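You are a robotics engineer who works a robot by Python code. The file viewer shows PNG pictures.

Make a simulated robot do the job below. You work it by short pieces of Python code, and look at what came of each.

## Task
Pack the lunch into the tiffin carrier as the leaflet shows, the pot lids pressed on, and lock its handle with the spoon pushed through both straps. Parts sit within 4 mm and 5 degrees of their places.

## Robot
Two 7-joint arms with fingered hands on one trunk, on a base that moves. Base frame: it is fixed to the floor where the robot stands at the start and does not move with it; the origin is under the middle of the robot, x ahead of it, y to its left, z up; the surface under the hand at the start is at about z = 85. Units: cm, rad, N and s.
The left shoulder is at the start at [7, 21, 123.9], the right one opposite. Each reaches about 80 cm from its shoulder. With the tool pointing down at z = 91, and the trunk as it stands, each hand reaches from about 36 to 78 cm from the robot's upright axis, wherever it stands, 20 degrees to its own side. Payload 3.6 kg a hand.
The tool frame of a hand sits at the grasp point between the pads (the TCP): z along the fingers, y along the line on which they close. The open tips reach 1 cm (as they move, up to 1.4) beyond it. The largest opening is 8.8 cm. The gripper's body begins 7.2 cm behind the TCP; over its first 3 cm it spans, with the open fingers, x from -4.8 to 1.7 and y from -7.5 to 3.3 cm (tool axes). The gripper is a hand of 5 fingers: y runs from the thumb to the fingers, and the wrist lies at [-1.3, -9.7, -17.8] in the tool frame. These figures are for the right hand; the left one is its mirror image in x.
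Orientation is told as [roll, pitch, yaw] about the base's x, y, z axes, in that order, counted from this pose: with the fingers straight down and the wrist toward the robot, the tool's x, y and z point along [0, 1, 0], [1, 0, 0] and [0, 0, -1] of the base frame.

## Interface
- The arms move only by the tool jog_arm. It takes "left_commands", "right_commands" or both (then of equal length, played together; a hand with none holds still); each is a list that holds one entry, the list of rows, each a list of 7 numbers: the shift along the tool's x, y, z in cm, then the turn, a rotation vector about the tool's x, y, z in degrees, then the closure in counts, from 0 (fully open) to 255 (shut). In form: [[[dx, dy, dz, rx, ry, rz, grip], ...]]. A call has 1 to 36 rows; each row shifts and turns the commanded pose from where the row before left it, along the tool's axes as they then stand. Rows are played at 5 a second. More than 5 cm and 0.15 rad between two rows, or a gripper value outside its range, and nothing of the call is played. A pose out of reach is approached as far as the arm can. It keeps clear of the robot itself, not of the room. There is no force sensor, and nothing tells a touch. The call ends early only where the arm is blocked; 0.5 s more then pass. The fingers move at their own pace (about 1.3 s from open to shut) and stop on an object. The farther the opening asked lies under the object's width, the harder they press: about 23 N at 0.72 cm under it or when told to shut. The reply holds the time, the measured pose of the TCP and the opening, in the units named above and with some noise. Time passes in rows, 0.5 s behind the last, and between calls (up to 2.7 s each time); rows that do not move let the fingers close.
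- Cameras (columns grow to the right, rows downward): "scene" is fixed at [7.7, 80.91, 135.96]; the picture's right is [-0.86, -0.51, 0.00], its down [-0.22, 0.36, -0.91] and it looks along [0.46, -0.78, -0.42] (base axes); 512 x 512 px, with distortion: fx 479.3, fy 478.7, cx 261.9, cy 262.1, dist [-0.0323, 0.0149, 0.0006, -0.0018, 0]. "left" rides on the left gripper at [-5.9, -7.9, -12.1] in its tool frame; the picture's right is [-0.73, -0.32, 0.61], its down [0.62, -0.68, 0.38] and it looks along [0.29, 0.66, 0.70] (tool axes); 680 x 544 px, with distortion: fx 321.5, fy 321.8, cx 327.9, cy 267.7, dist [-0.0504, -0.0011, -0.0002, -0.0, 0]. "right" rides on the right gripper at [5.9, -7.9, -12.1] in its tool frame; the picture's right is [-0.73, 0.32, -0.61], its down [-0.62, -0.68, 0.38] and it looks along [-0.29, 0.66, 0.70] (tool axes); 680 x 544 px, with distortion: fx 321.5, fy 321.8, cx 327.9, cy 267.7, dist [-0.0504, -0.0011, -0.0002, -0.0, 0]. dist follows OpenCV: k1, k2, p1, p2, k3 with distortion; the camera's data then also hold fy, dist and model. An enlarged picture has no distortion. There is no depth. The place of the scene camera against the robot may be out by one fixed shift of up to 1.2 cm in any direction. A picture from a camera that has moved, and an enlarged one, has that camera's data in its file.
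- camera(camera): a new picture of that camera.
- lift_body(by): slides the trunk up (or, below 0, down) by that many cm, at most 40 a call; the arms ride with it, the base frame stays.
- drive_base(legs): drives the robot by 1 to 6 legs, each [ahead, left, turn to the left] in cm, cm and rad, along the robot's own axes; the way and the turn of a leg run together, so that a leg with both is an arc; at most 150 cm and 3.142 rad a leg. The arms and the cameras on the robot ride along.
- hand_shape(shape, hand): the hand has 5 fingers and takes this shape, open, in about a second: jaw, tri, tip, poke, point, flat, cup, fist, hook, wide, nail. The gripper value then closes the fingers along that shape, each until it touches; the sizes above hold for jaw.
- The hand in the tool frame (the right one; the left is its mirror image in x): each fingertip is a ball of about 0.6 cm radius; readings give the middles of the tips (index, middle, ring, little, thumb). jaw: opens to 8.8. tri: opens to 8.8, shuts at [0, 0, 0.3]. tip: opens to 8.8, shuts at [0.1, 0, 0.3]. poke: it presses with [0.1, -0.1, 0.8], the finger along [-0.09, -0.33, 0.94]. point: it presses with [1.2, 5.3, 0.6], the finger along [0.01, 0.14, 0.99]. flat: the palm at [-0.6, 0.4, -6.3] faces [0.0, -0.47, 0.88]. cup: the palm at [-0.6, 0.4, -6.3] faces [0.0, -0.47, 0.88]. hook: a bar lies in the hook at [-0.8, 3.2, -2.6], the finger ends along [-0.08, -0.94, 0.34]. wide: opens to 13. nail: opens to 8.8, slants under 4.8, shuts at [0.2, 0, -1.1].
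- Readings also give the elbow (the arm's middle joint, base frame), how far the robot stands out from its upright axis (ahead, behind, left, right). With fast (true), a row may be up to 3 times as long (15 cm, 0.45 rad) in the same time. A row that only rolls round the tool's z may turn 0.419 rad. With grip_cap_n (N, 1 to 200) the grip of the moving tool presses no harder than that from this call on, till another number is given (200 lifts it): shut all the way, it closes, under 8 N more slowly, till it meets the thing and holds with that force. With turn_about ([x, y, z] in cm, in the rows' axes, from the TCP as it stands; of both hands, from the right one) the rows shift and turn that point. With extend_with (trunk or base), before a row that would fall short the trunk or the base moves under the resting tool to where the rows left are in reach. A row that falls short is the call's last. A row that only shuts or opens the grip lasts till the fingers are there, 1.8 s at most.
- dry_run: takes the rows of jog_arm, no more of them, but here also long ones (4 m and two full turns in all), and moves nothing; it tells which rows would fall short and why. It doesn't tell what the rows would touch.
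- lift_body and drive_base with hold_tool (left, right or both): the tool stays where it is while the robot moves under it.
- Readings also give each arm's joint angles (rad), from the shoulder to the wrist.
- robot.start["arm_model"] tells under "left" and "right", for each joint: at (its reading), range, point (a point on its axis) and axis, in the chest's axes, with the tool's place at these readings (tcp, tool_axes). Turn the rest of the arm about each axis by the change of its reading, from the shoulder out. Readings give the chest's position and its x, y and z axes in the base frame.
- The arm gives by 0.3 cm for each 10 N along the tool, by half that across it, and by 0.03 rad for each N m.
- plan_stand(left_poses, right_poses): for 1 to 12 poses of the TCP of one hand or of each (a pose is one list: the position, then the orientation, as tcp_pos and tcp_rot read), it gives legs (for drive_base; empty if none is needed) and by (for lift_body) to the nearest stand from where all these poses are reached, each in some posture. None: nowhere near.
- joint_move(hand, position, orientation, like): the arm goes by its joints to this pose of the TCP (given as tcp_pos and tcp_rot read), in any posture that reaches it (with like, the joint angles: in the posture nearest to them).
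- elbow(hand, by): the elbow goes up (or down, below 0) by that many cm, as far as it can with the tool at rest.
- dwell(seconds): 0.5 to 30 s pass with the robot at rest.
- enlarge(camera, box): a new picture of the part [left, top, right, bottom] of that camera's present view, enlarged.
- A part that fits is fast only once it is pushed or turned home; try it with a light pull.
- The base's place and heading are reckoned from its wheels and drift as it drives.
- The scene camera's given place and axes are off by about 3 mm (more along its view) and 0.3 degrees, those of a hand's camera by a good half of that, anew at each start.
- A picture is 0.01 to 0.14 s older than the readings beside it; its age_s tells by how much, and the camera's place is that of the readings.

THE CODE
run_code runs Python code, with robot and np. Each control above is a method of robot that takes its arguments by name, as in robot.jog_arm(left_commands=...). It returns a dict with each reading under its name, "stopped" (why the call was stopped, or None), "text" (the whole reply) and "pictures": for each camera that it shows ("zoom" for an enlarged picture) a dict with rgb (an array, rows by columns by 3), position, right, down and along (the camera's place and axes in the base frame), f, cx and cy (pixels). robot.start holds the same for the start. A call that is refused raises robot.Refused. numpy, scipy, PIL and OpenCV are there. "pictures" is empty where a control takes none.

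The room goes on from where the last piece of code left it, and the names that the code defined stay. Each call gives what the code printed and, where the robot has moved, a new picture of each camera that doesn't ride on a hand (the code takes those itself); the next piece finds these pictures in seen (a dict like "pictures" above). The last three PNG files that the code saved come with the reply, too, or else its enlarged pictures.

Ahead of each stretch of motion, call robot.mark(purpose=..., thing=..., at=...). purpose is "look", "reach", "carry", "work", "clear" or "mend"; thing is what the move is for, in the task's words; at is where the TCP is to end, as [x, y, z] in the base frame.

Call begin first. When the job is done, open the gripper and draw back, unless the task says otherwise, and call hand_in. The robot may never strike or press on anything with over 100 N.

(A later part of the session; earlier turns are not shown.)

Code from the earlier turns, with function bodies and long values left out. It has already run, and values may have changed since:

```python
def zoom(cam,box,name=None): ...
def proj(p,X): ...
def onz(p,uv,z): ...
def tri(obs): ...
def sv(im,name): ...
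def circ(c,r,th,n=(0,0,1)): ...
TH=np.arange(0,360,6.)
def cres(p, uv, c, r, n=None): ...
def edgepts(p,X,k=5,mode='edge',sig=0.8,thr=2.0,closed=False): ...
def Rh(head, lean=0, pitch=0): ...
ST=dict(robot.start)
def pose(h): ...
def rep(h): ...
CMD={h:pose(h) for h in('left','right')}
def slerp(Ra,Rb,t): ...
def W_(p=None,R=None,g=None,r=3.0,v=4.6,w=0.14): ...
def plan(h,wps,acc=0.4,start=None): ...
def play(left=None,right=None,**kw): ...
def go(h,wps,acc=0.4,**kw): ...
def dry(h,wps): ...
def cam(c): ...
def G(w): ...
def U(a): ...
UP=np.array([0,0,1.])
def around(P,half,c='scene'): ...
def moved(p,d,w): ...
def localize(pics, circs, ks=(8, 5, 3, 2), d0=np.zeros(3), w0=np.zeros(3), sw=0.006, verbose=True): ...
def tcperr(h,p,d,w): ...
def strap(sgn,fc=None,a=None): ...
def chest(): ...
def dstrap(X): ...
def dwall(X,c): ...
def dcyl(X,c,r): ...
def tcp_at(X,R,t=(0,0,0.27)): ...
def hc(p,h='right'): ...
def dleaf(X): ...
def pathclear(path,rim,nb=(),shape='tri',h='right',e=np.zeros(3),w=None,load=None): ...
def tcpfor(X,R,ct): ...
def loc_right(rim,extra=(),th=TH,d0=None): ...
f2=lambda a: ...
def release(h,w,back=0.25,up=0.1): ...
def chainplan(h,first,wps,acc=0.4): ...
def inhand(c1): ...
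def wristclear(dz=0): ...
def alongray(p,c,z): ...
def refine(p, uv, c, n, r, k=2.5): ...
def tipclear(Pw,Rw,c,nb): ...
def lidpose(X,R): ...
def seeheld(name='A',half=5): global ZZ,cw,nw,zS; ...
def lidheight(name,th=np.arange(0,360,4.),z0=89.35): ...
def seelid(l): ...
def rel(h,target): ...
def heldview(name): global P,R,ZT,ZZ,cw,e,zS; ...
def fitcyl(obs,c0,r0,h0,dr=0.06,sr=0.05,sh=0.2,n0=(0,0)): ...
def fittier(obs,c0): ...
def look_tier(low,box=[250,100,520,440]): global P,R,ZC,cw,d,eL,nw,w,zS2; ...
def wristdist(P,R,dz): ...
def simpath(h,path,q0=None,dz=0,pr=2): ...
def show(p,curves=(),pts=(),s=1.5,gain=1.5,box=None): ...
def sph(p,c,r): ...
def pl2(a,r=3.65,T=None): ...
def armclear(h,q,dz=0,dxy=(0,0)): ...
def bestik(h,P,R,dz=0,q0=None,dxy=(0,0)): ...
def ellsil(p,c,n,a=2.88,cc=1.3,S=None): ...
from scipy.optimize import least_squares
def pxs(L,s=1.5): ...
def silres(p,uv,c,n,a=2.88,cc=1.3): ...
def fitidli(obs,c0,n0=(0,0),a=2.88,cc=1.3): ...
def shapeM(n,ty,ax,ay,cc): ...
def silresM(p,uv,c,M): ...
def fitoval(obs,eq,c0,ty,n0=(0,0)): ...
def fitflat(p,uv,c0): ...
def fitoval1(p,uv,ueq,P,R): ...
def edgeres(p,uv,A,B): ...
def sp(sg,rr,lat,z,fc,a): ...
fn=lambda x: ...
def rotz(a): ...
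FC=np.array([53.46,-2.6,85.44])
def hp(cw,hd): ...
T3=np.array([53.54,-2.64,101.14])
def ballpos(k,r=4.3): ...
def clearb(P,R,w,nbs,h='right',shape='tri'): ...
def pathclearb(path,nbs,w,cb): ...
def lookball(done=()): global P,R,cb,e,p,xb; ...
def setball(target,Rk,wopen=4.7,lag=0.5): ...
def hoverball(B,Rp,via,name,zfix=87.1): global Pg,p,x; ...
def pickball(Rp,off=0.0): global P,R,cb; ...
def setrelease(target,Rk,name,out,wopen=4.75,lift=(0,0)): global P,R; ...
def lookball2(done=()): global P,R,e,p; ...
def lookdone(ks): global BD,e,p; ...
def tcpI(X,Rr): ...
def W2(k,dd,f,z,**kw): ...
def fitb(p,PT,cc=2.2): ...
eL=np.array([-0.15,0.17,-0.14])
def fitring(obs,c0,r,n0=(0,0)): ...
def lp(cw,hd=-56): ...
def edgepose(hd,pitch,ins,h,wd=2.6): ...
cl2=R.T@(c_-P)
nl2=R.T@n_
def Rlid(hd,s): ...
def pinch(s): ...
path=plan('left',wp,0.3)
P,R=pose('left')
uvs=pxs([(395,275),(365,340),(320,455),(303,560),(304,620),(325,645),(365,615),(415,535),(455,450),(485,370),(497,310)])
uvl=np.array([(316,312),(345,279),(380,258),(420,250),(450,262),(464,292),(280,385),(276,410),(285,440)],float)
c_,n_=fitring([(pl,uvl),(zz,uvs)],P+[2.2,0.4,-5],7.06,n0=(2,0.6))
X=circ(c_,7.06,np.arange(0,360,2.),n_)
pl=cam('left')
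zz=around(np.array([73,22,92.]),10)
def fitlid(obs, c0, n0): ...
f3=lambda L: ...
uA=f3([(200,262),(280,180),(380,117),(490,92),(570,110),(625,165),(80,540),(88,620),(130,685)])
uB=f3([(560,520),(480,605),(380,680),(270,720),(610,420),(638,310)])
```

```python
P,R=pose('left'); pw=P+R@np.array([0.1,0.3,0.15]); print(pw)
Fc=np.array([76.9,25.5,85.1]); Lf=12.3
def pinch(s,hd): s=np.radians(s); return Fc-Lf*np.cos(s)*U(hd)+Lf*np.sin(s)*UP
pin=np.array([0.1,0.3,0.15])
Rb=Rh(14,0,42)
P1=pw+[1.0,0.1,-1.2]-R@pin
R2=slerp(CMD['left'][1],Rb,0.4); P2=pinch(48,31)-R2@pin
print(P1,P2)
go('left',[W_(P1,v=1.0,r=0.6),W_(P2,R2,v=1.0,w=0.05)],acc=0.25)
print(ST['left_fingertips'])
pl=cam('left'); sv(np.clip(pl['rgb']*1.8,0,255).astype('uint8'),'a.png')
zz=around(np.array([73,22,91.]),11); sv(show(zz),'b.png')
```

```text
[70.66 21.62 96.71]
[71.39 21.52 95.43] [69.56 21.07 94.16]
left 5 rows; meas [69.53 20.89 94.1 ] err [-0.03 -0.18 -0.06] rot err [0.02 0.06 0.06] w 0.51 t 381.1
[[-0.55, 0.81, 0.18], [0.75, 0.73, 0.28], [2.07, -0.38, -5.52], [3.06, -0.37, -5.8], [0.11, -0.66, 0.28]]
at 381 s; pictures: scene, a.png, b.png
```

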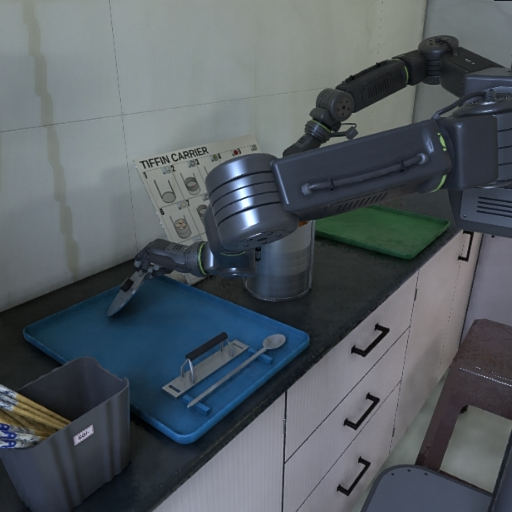

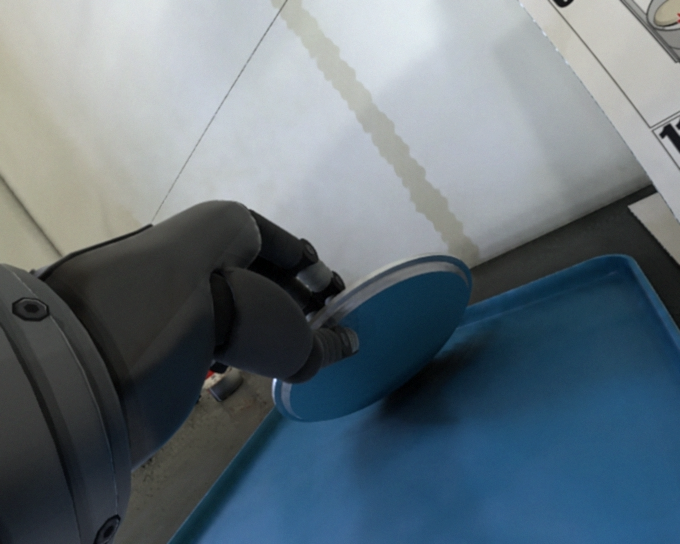

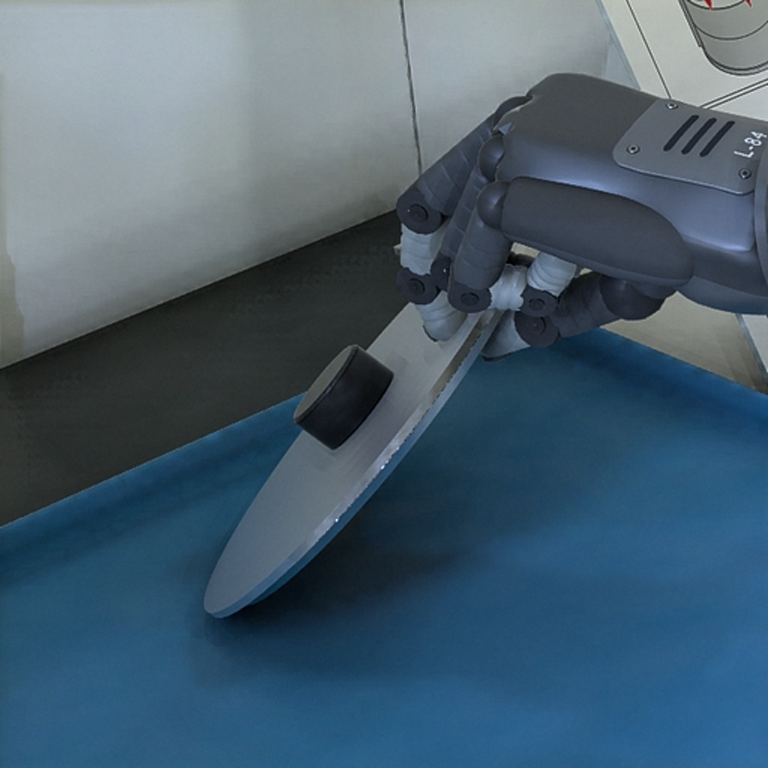

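```python
P,R=pose('left'); pw=P+R@pin; s0=np.degrees(np.arcsin((pw[2]-85.1)/Lf)); Fc=pw+Lf*np.cos(np.radians(s0))*U(20); Fc[2]=85.1; print(s0,Fc)
wp=[W_(pinch(s,20)-Rb@pin,slerp(CMD['left'][1],Rb,min(1,(k+1)/3)),v=1.0,w=0.05,r=1.0) for k,s in enumerate((38,29,20,11))]
go('left',wp,acc=0.25,grip_cap_n=6)
print(ST['left_fingertips'])
pl=cam('left'); sv(np.clip(pl['rgb']*1.8,0,255).astype('uint8'),'a.png')
zz=around(np.array([69,22,88.]),11); sv(show(zz),'b.png')
```

```text
47.59166503415436 [77.61 23.92 85.1 ]
left 9 rows; meas [65.93 19.4  87.41] err [-0.04 -0.21  0.05] rot err [-0.05 -0.48 -0.06] w 0.67 t 383.3
[[-0.61, 0.99, 0.18], [0.66, 1.09, 0.5], [2.07, -0.38, -5.52], [3.06, -0.37, -5.8], [-0.02, -1.23, 0.39]]
at 383 s; pictures: scene, a.png, b.png
```

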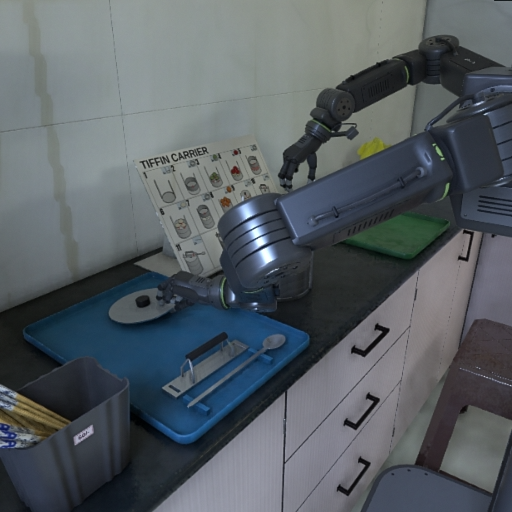

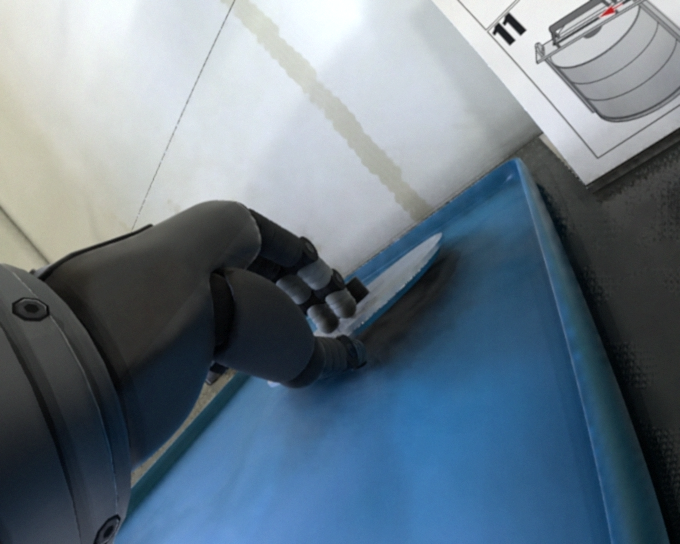

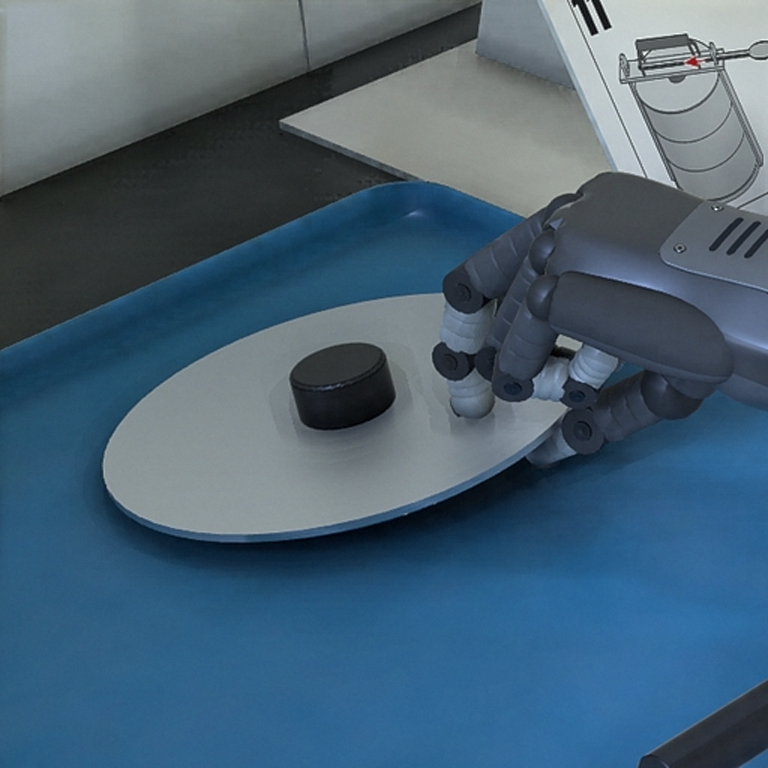

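```python
P0,R0=CMD['left']; g1=G(2.0)
b=-U(16)
play(left=[(P0,R0,g1),(P0+b*1.2+0.05*UP,R0,g1),(P0+b*3.2+0.15*UP,Rh(14,0,39),g1)])
print(ST['left_fingertips'])
pl=cam('left'); sv(np.clip(pl['rgb']*1.8,0,255).astype('uint8'),'a.png')
zz=around(np.array([69,22,87.]),11); sv(show(zz),'b.png')
```

```text
left 3 rows; meas [62.84 18.65 87.5 ] err [-0.05 -0.08 -0.01] rot err [-0.24  0.04  0.09] w 1.99 t 385.1
[[-0.66, 1.52, 0.37], [0.76, 1.65, 0.31], [2.11, -0.6, -4.64], [3.03, -0.69, -5.19], [-0.05, -1.82, 0.28]]
at 385 s; pictures: scene, a.png, b.png
```

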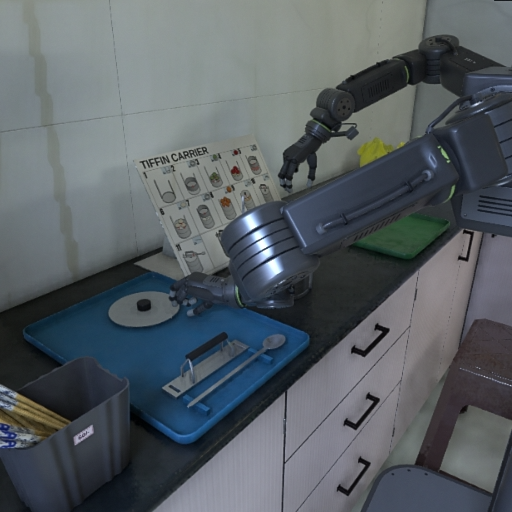

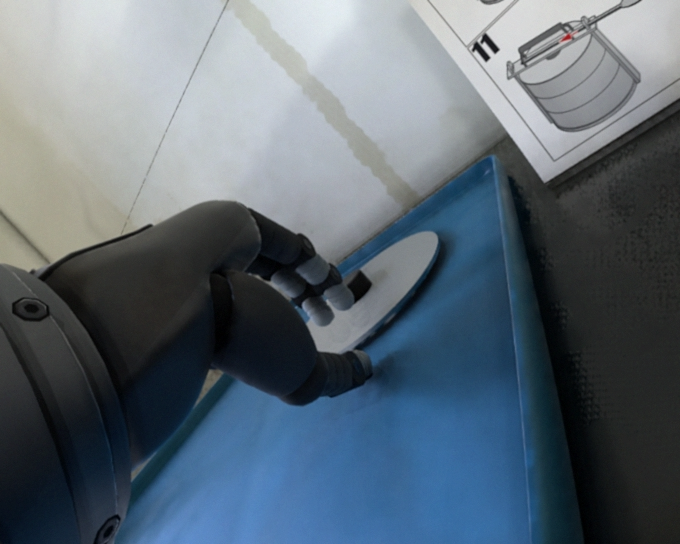

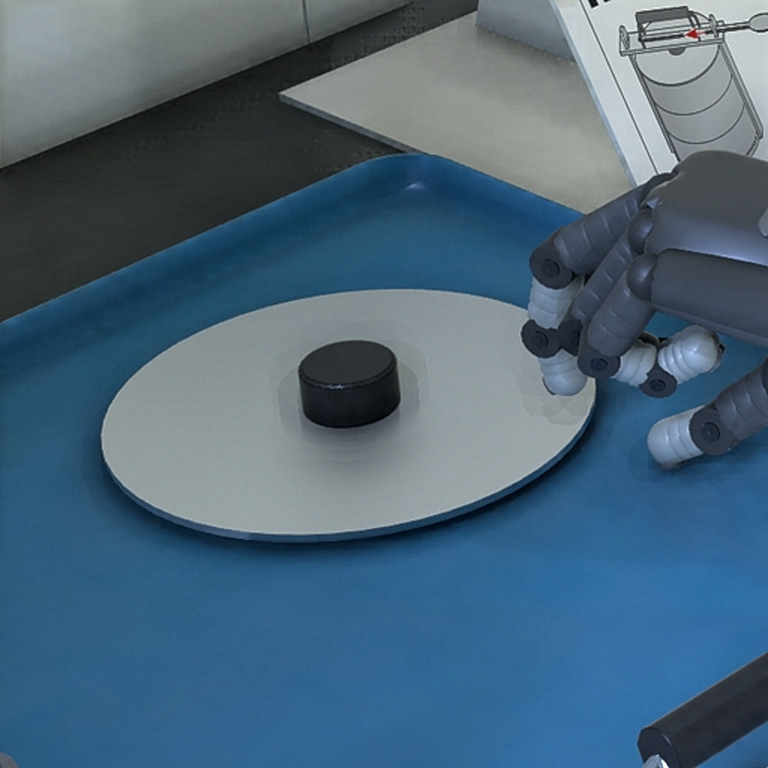

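```python
c0=onz(zz,pxs([(349,362)])[0],87.13); print(c0)
Lc0=np.r_[c0[:2],85.73]
for k in (6,3):
    e=edgepts(zz,circ(Lc0,7.06,np.r_[np.arange(-110,75,4.)]),k); 
    print(len(e)); 
    f_=least_squares(lambda x:cres(zz,e,np.r_[x,85.73],7.06),Lc0[:2],loss='cauchy'); Lc0=np.r_[f_.x,85.73]; print(Lc0,np.median(abs(f_.fun)))
sv(show(zz,[circ(Lc0,7.06,TH),circ(Lc0+1.4*UP,1.35,TH)]),'b.png')
for hd_ in (10,0,-15,-30,-45,-58):
    o=[]
    for P_ in (Lc0+1.4*UP, np.array([49,5,104.7]), T3+1.6*UP):
        b_=bestik('left',P_,Rh(hd_,0,0)); o.append(None if b_ is None else (round(b_[1],2)))
    print(hd_,o)
```

```text
[70.98 21.59 87.13]
45
[71.06 21.61 85.73] 0.09345383856657452
43
[71.06 21.61 85.73] 0.03397075397920694
10 [np.float64(0.49), np.float64(0.0), np.float64(0.0)]
0 [np.float64(0.26), np.float64(0.0), np.float64(0.04)]
-15 [np.float64(0.81), np.float64(0.12), np.float64(0.26)]
-30 [np.float64(0.86), np.float64(0.15), np.float64(0.4)]
-45 [np.float64(0.72), np.float64(0.21), np.float64(0.45)]
-58 [np.float64(0.28), np.float64(0.28), np.float64(0.37)]
at 385 s; pictures: b.png
```

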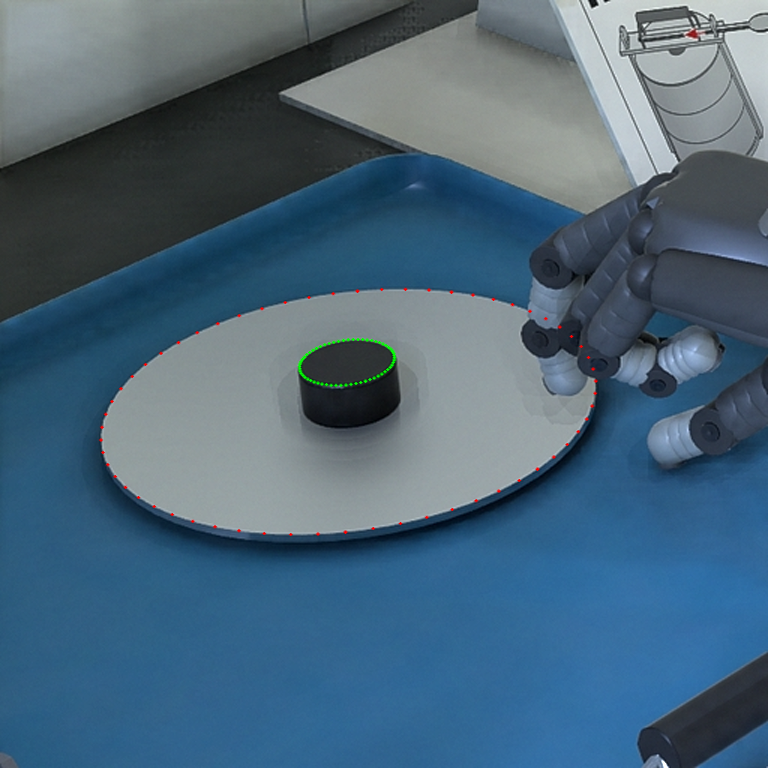

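```python
Rg=Rh(-20,0,0); Pg=Lc0+1.4*UP-eL
wp=[W_((65,19.8,92),Rh(6,0,26),G(3.2),r=3,v=3),W_(Pg+2.6*UP,Rg,G(4.0),v=3)]
path=plan('left',wp,0.35); q=simpath('left',path)
for P_,R_,g in path: 
    t_=P_+R_@[0,-(8.8*(1-g/255)/2+.6),.3]; print(t_,end=' ')
robot.mark(purpose='mend',thing='steel lid',at=[float(x) for x in Pg])
play(left=path)
print(ST['left_fingertips'])
pl=cam('left'); d,w=localize([pl],[(Lc0,7.06,'edge',np.arange(-100,70,3.))],ks=(8,5,3,2))
e_=tcperr('left',pl,d,w); print('e',e_)
sv(show(moved(pl,d,w),[circ(Lc0,7.06,TH),circ(Lc0+1.4*UP,1.35,TH)],gain=1.6),'a.png')
zz=around(Lc0+2*UP,7); P,R=pose('left'); sv(show(zz,[P+np.array(ST['left_fingertips'])@R.T]),'b.png')
```

```text
[63.11 18.84 87.96] err 0.00 q [ 1.11  0.85 -1.93  1.79 -0.4  -1.28  2.1 ] elbow [ 33.16  36.49 113.28]
[64.48 19.53 90.85] err 0.01 q [ 1.26  0.94 -1.93  1.85 -0.18 -1.05  1.94] elbow [ 32.55  38.5  116.91]
[66.84 20.28 91.37] err 0.00 q [ 1.43  0.95 -1.99  1.72  0.16 -0.71  1.65] elbow [ 33.33  38.6  120.  ]
[69.3  20.93 90.52] err 0.00 q [ 1.64  0.8  -2.26  1.47  0.7  -0.36  1.25] elbow [ 36.72  35.67 123.78]
[70.96 21.37 89.96] err 12.65 q [ 1.85  0.51 -2.57  1.28 -0.09  0.08  2.38] elbow [ 40.83  28.77 129.32]
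[71.21 21.44 89.87] err 0.84 q [ 1.74  0.57 -2.57  1.2  -0.82  0.18  2.97] elbow [ 40.37  30.43 126.22]
[62.   18.58 86.71] [62.33 18.86 87.82] [62.86 19.31 89.59] [63.68 19.85 90.58] [64.73 20.37 90.36] [65.82 20.9  90.11] [66.94 21.45 89.88] [67.91 21.92 89.71] [68.52 22.21 89.61] [68.76 22.32 89.57] left 10 rows; meas [71.15 21.37 89.85] err [-0.06 -0.07 -0.02] rot err [-0.15 -0.07  0.06] w 3.81 t 388.6
[[-0.66, 2.55, 0.37], [0.68, 2.55, 0.33], [2.11, -0.6, -4.64], [3.03, -0.69, -5.19], [-0.07, -2.6, 0.32]]
cam shift [-0.07  0.24 -0.16] turn deg [ 0.03 -0.    0.01] n 43 med 0.027531671355999564
e [-0.07  0.25 -0.16]
at 389 s; pictures: scene, a.png, b.png
```

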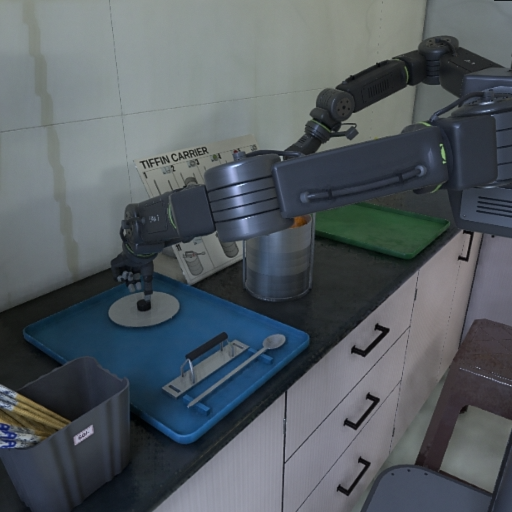

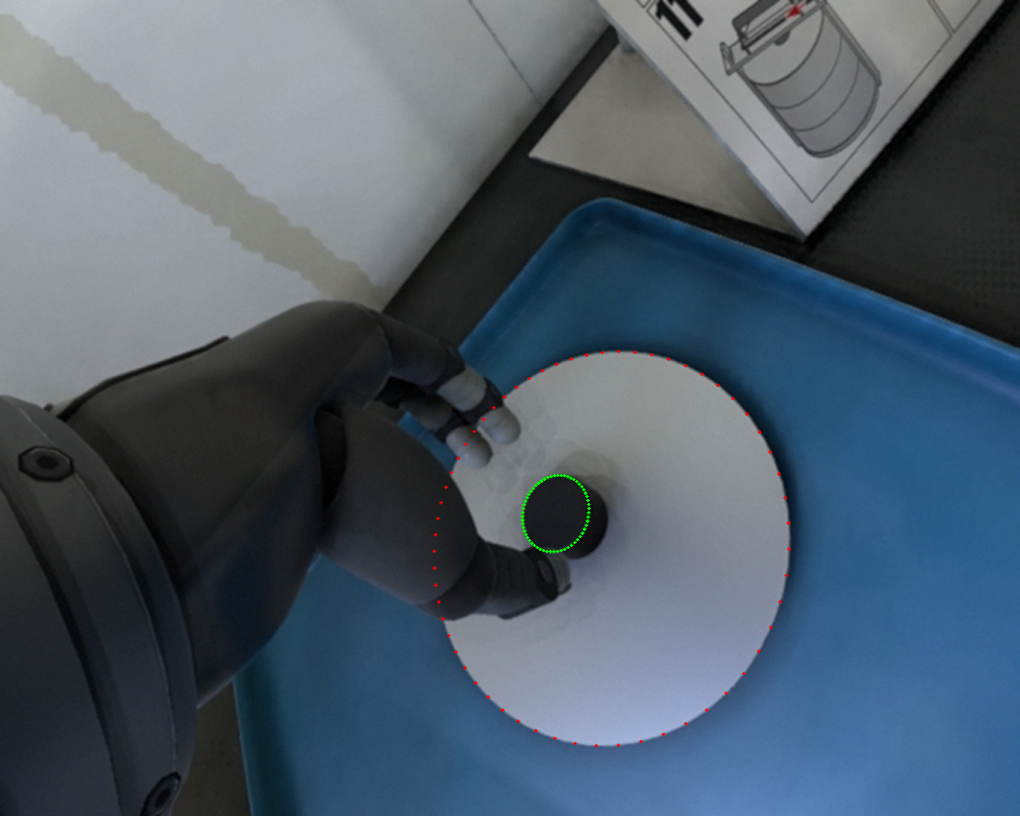

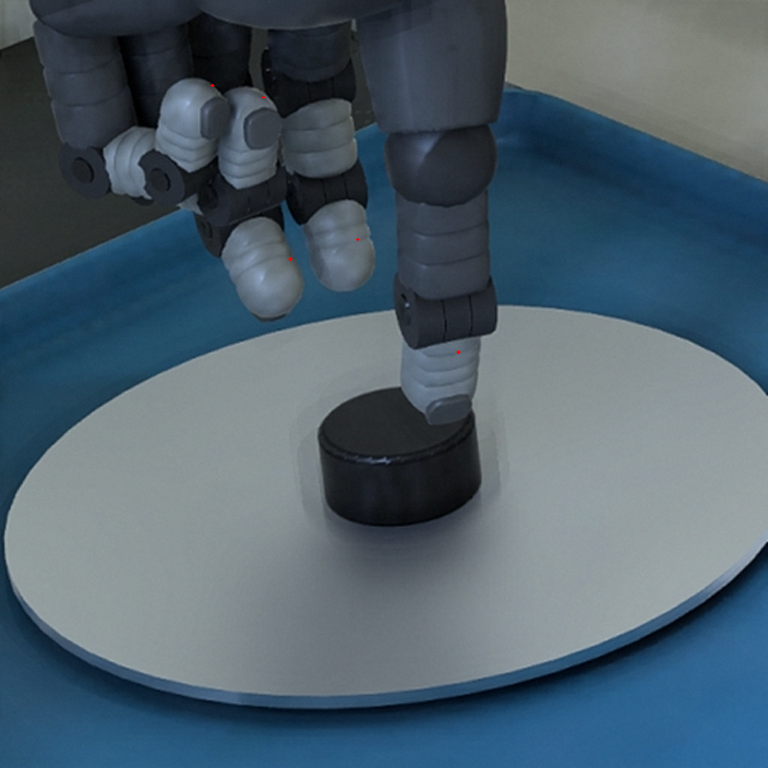

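```python
zl=zoom('left',[280,250,430,430]); zlm=moved(zl,d,w)
P,R=pose('left'); tp=P+np.array(ST['left_fingertips'])@R.T
sv(show(zlm,[tp[[0,1,4]]+e_]+[sph(zlm,t+e_,0.6) for t in tp[[0,1,4]]],gain=2),'a.png')
sv(show(zz,[tp[[0,1,4]]+e_]+[sph(zz,t+e_,0.6) for t in tp[[0,1,4]]]),'b.png'); rep('left')
```

```text
left pos [71.15 21.37 89.85] rpy [ -0.11  -0.11 -19.94] w 3.81 q [ 1.35  0.79 -1.75  1.22  1.43 -0.55  0.17] elb [ 36.44  34.84 118.4 ] t 388.6
at 389 s; pictures: a.png, b.png
```

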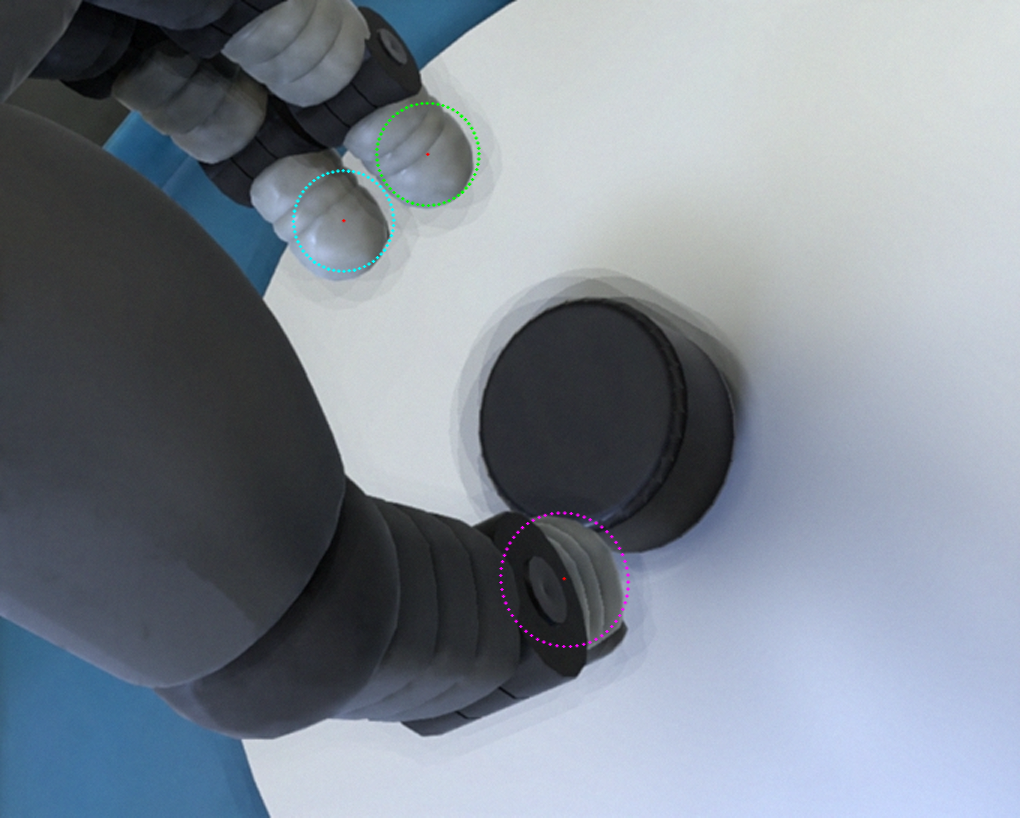

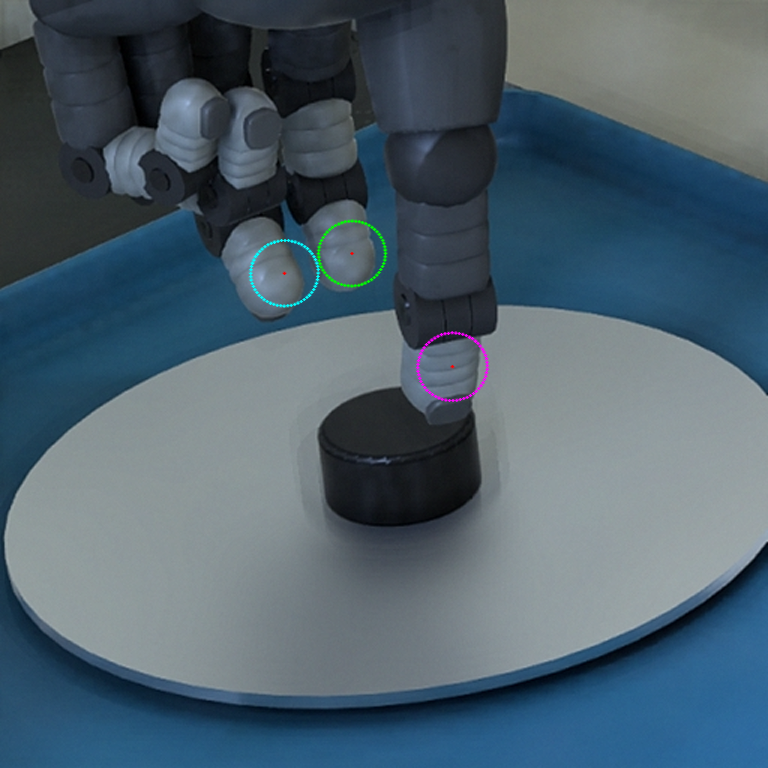

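```python
off=[]
for t,us,ul in zip(tp[[0,1,4]],pxs([(342,258),(269,285),(438,380)]),pxs([(423,156),(338,228),(558,578)])):
    X,res=tri([(zz,us),(zlm,ul)]); off.append(X-t); print(X,res,'off',X-t,'tool',R.T@(X-t), 'rel knob',R.T@(X-Lc0))
X,res=tri([(zz,pxs([(462,420)])[0]),(zlm,pxs([(620,640)])[0])]); print('nail',R.T@(X-P),res)
```

```text
[73.43 20.2  89.2 ] [0.01 0.01] off [ 0.11  0.32 -0.29] tool [ 0.34 -0.01  0.29] rel knob [-0.52  2.72 -3.46]
[73.96 21.55 89.11] [0.01 0.01] off [ 0.18  0.41 -0.41] tool [0.45 0.03 0.41] rel knob [ 0.93  2.75 -3.38]
[68.84 22.57 89.07] [0.02 0.02] off [ 0.16  0.38 -0.45] tool [0.41 0.02 0.45] rel knob [ 0.14 -2.4  -3.35]
nail [ 0.26 -3.2   1.34] [0.01 0.01]
at 389 s; pictures: none, as the robot has not moved
```

```python
Pt=P+R@[-0.17,-0.23,0]; Pt[2]=87.3
Pc=Pt+[0.03,0.03,0]; print(Pc)
path=plan('left',[W_(Pc+1.3*UP,Rg,G(3.7),v=1.2,r=0.5),W_(Pc,Rg,G(3.4),v=0.8)],0.25)
play(left=path+[(Pc,Rg,G(1.5))]*2,grip_cap_n=12)
print(ST['left_fingertips'])
zl=zoom('left',[280,250,430,430]); sv(show(zl,gain=2),'a.png'); zz=around(Lc0+1.5*UP,5); sv(show(zz),'b.png')
```

```text
[70.91 21.32 87.3 ]
left 6 rows; meas [70.98 21.26 87.15] err [ 0.07 -0.06 -0.15] rot err [-0.19 -0.18  0.06] w 1.98 t 392.1
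[[-0.77, 1.52, 0.45], [0.71, 1.58, 0.29], [2.05, -0.45, -5.6], [3.09, -0.41, -5.92], [-0.06, -1.87, 0.23]]
at 392 s; pictures: scene, a.png, b.png
```

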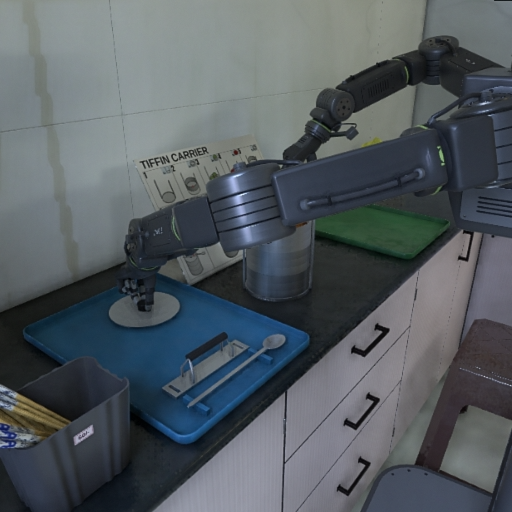

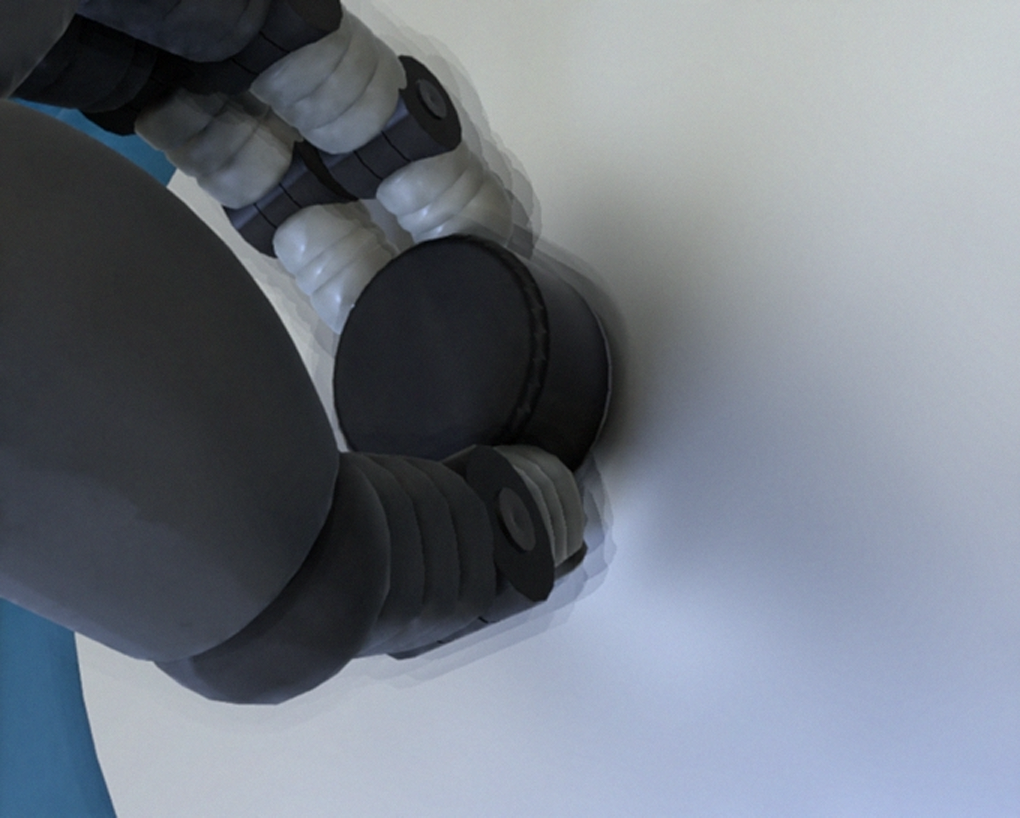

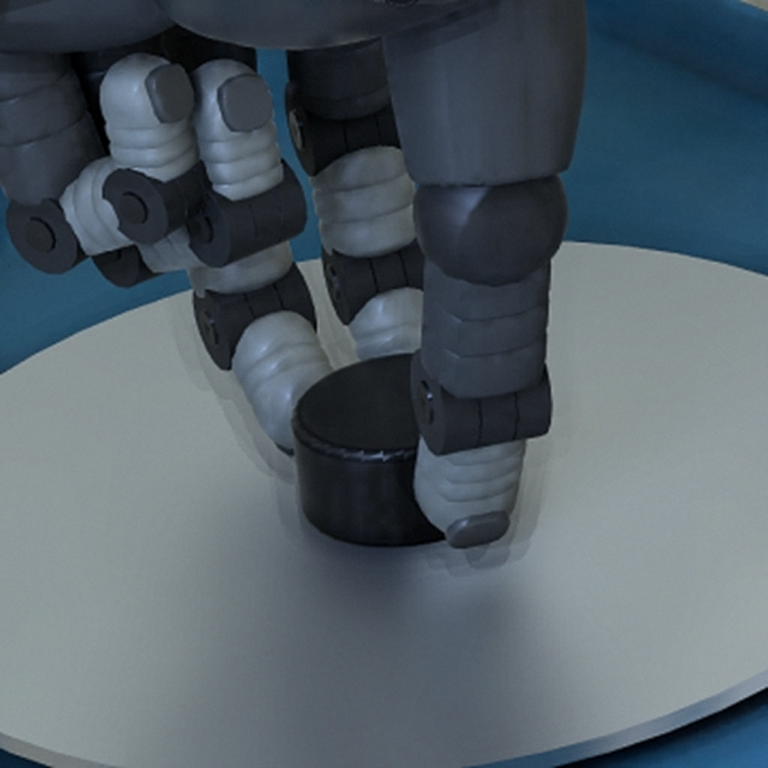

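```python
robot.mark(purpose='carry',thing='steel lid',at=[53.6,-2.8,102.8])
go('left',[W_(Pc+3.0*UP+[-0.3,-0.1,0],Rg,v=1.2)],acc=0.25)
print(ST['left_fingertips'])
pl=cam('left'); P,R=pose('left'); c_=P+e_-1.3*UP
def lidfit(pics,c_,n_,ths,ks=(8,4,2)):
    for k in ks:
        obs=[(p,edgepts(p,circ(c_,7.06,th,n_),k*max(1,p['f']/1500))) for p,th in zip(pics,ths)]
        c_,n_=fitring(obs,c_,7.06,n0=n_[:2]/n_[2])
    return c_,n_
zz=around(c_,9)
c1,n1=lidfit([moved(pl,d,w),zz],c_,UP,[np.arange(-100,75,4.),np.r_[np.arange(20,220,4.)]])
sv(show(moved(pl,d,w),[circ(c1,7.06,TH,n1)],gain=1.6),'a.png'); sv(show(zz,[circ(c1,7.06,TH,n1)]),'b.png')
print(R.T@(c1-P-e_),R.T@n1)
```

```text
left 4 rows; meas [70.55 21.23 90.27] err [-0.06  0.01 -0.03] rot err [-0.19 -0.18  0.06] w 1.97 t 393.4
[[-0.77, 1.52, 0.45], [0.83, 1.62, 0.3], [2.05, -0.45, -5.6], [3.09, -0.41, -5.92], [-0.06, -1.87, 0.23]]
[70.55 21.67 88.58] tilt [-1.01  0.73] rms 1.52
[70.61 21.63 88.52] tilt [-1.    0.53] rms 1.15
[70.61 21.63 88.53] tilt [-1.04  0.57] rms 0.81
[0.19 0.06 1.58] [ 0.   -0.02 -1.  ]
at 393 s; pictures: scene, a.png, b.png
```

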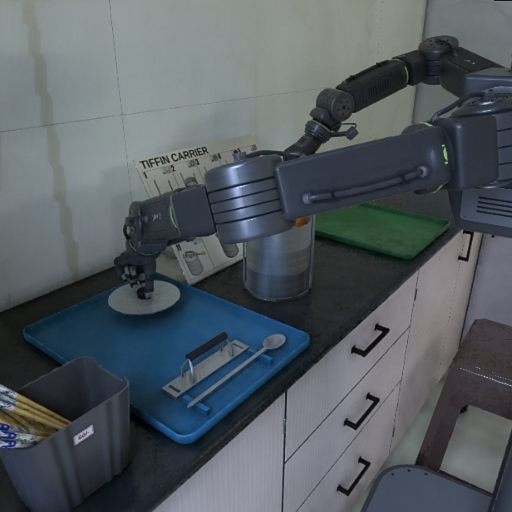

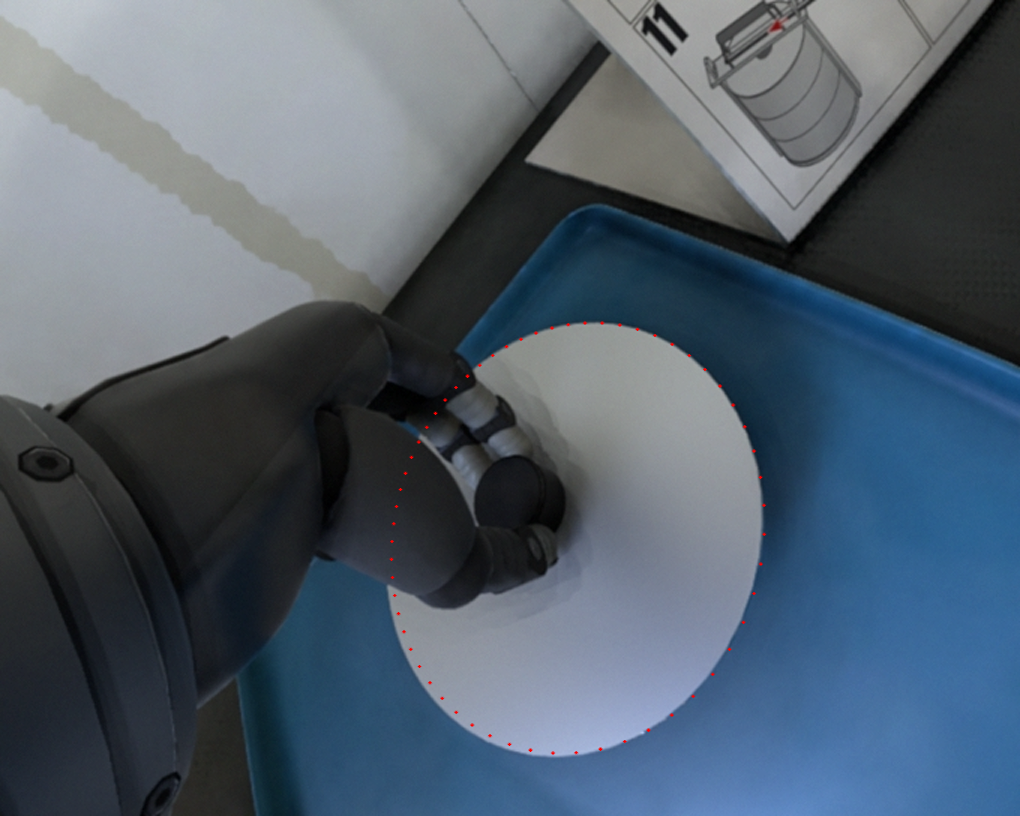

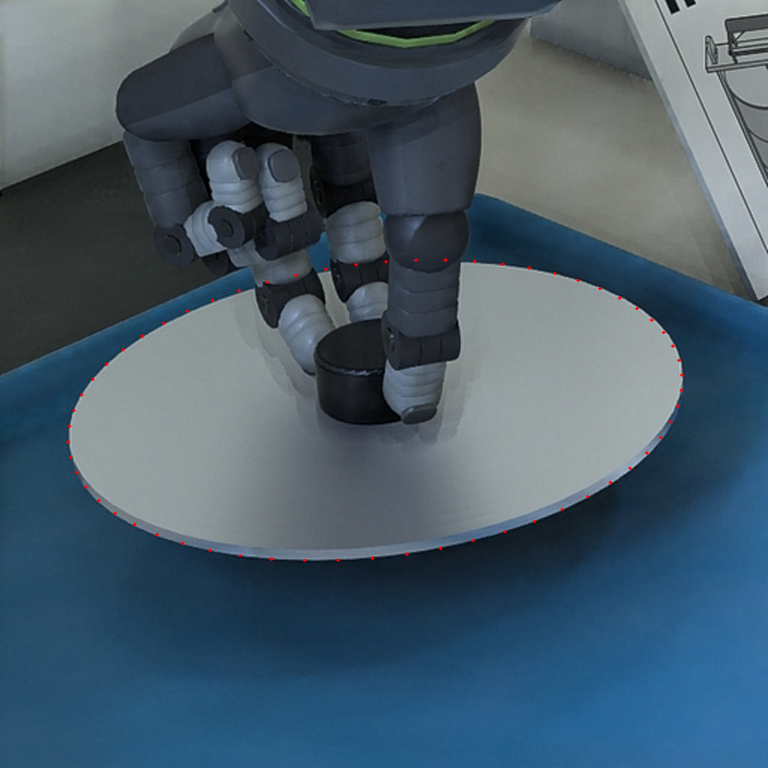

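```python
cl=np.array([0.19,0.06,1.45]); nl=np.array([0,-0.005,-1.]); nl/=np.linalg.norm(nl); eL=np.array([-0.1,0.2,-0.14])
Ls=np.r_[(T3[:2]+FC[:2])/2,101.4]; H_=U(-58.7)
a1=lp([62,19,98.5],-28); a2=lp(Ls-14*H_+2.0*UP+[1.0,0.6,0],-42); a3=lp(Ls-4.5*H_+1.8*UP,-42)
wp=[W_(*a1,r=5,v=3.2),W_(*a2,r=5,v=3.2),W_(*a3,v=1.8)]
path=plan('left',wp,0.3); print(len(path))
for P_,R_,g in path:
    X=circ(P_+eL+R_@cl,7.06,TH); print(P_,'strap %.1f'%dstrap(X).min(),'wall %.1f'%dwall(X-0.7*UP,T3).min(),'leaf %.1f'%dleaf(X).min())
r_=dry('left',wp)
```

```text
17
[70.05 21.05 90.93] strap 14.7 wall 15.1 leaf 7.0
[68.7  20.65 92.46] strap 13.8 wall 14.0 leaf 7.1
[66.77 20.08 94.65] strap 12.4 wall 12.5 leaf 7.8
[64.8  19.49 96.86] strap 11.2 wall 11.0 leaf 9.0
[62.66 18.68 98.83] strap 9.9 wall 9.4 leaf 10.5
[ 60.33  17.56 100.38] strap 8.5 wall 7.5 leaf 12.1
[ 57.87  16.16 101.44] strap 7.1 wall 5.5 leaf 13.7
[ 55.39  14.65 102.27] strap 6.2 wall 3.6 leaf 15.5
[ 52.91  13.14 103.09] strap 5.8 wall 2.0 leaf 17.5
[ 50.45  11.59 103.91] strap 5.9 wall 0.9 leaf 19.7
[ 48.82   9.65 104.54] strap 5.8 wall 1.1 leaf 21.1
[ 48.47   7.96 104.8 ] strap 5.1 wall 1.4 leaf 21.4
[ 48.75   6.3  104.89] strap 4.1 wall 1.5 leaf 21.0
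[ 49.38   4.72 104.88] strap 3.0 wall 1.4 leaf 20.3
[ 50.08   3.17 104.84] strap 2.0 wall 1.4 leaf 19.5
[ 50.76   1.65 104.81] strap 1.2 wall 1.4 leaf 18.8
[ 51.1    0.92 104.79] strap 0.9 wall 1.4 leaf 18.4
16 x 1 every row is in reach
left fingertips at the last pose, as now bent (base frame): [[51.6, -0.8, 104.4], [52.8, 0.4, 104.5], [52.2, 2.7, 110.3], [52.9, 3.4, 110.7], [49.7, 2.1, 104.6]]
at 393 s; pictures: scene
```

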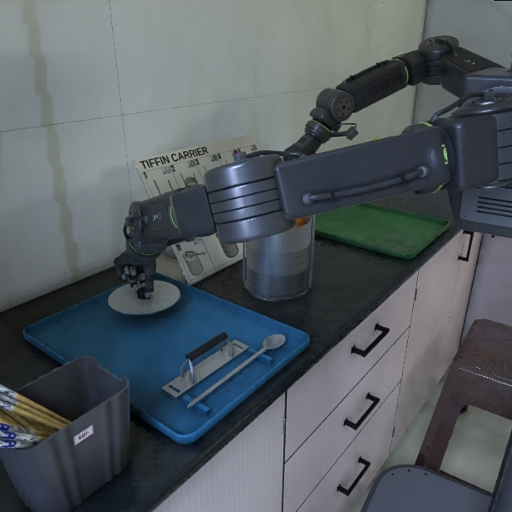

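```python
a1=lp([62,19,101.0],-28); a2=lp(Ls-14*H_+2.5*UP+[1.0,0.6,0],-42); a3=lp(Ls-4.8*H_+1.8*UP,-42)
wp=[W_(*a1,r=6,v=3.2),W_(*a2,r=5,v=3.2),W_(*a3,v=1.8)]
go('left',wp,acc=0.3)
print(ST['left_fingertips']); rep('left')
pl=cam('left'); pr=cam('right'); P,R=pose('left')
sv(show(pl,gain=1.6),'a.png'); sv(show(pr,gain=1.6),'b.png')
```

```text
left 17 rows; meas [ 50.98   1.24 104.92] err [0.04 0.06 0.13] rot err [-0.18  0.4   0.06] w 1.89 t 397.8
[[-0.77, 1.52, 0.45], [0.83, 1.62, 0.3], [2.05, -0.45, -5.6], [3.09, -0.41, -5.92], [0.05, -1.78, 0.29]]
left pos [ 50.98   1.24 104.92] rpy [ -0.4    0.46 -41.94] w 1.89 q [ 1.62  0.86 -1.68  2.23  1.12 -1.    0.79] elb [ 35.87  36.38 124.95] t 397.8
at 398 s; pictures: scene, a.png, b.png
```

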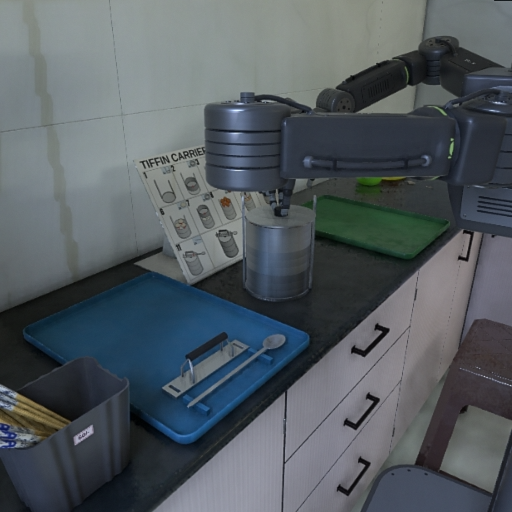

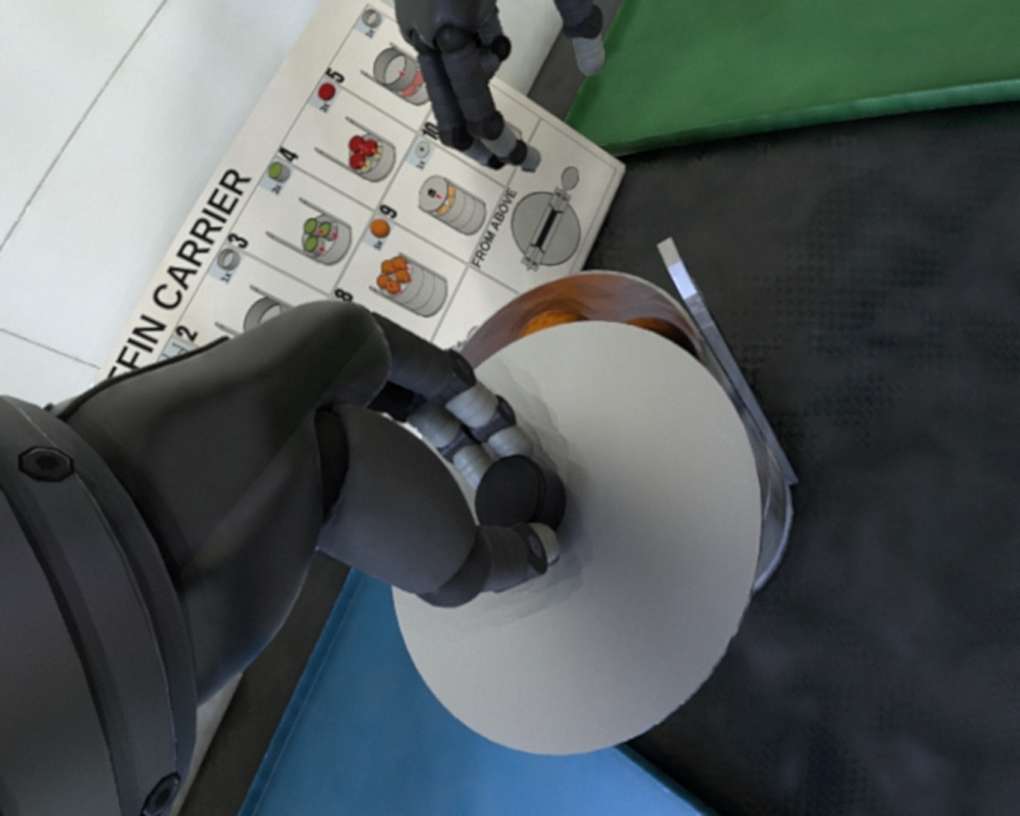

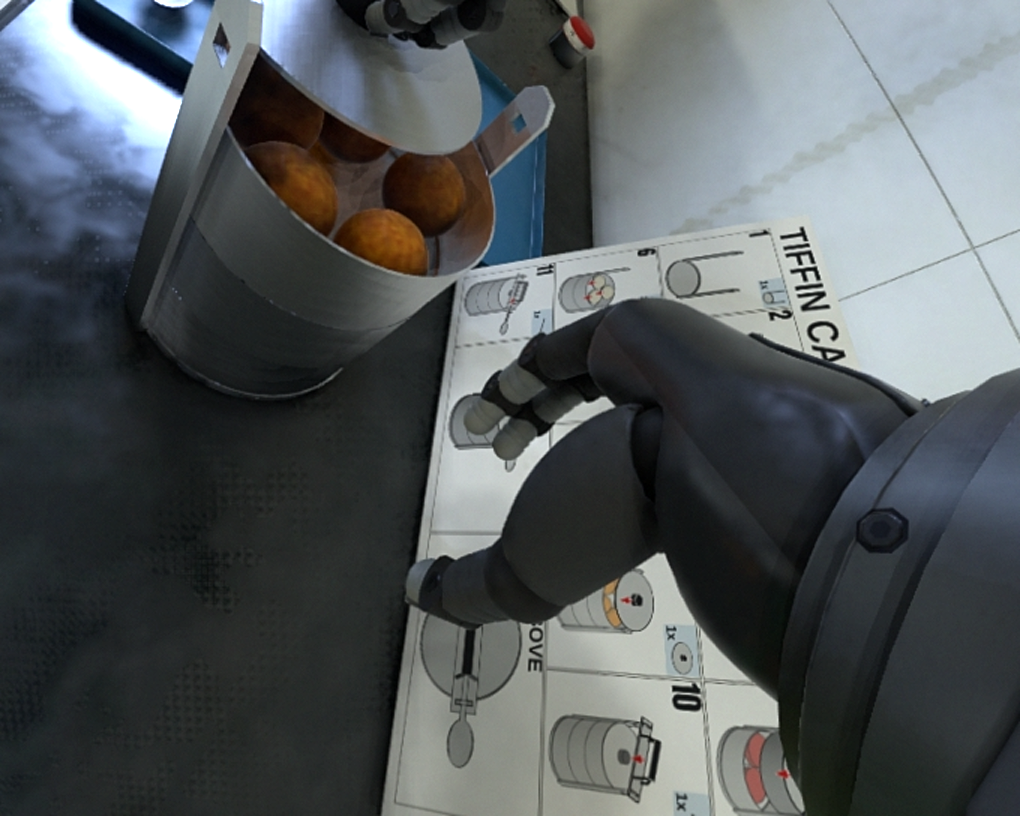

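```python
zr=hc(zoom('right',[110,0,390,224])); dR,wR=localize([zr],[(T3,6.99,'ridge',np.arange(225,365,3.))],ks=(12,6,3,2),d0=np.array([0.07,-0.3,-0.03]),sw=0.003); zrm=moved(zr,dR,wR)
zs1=around(T3+[-1,2,1.5],10)
c_=P+eL+R@cl; print('pred',c_)
sv(show(zrm,[circ(c_,7.06,TH),circ(T3,6.99,TH),strap(1),strap(-1)],gain=1.5),'a.png'); sv(show(zs1,[circ(c_,7.06,TH),circ(T3,6.99,TH),strap(1),strap(-1)],s=2),'b.png')
dl,wl=localize([pl],[(T3,6.99,'ridge',np.arange(-110,-25,3.))],ks=(5,3,2),d0=eL,sw=0.002); plm=moved(pl,dl,wl)
sv(show(plm,[circ(P+dl+R@cl,7.06,TH),circ(T3,6.99,TH),strap(-1)],s=3,box=[280,140,560,420]),'c.png')
```

```text
cam shift [ 0.07 -0.33  0.02] turn deg [-0.13  0.02 -0.  ] n 53 med 0.21963483607218012
pred [ 51.04   1.54 103.33]
cam shift [ 0.04 -0.18 -0.37] turn deg [-0.  0. -0.] n 33 med 0.05692906625488974
at 398 s; pictures: a.png, b.png, c.png
```

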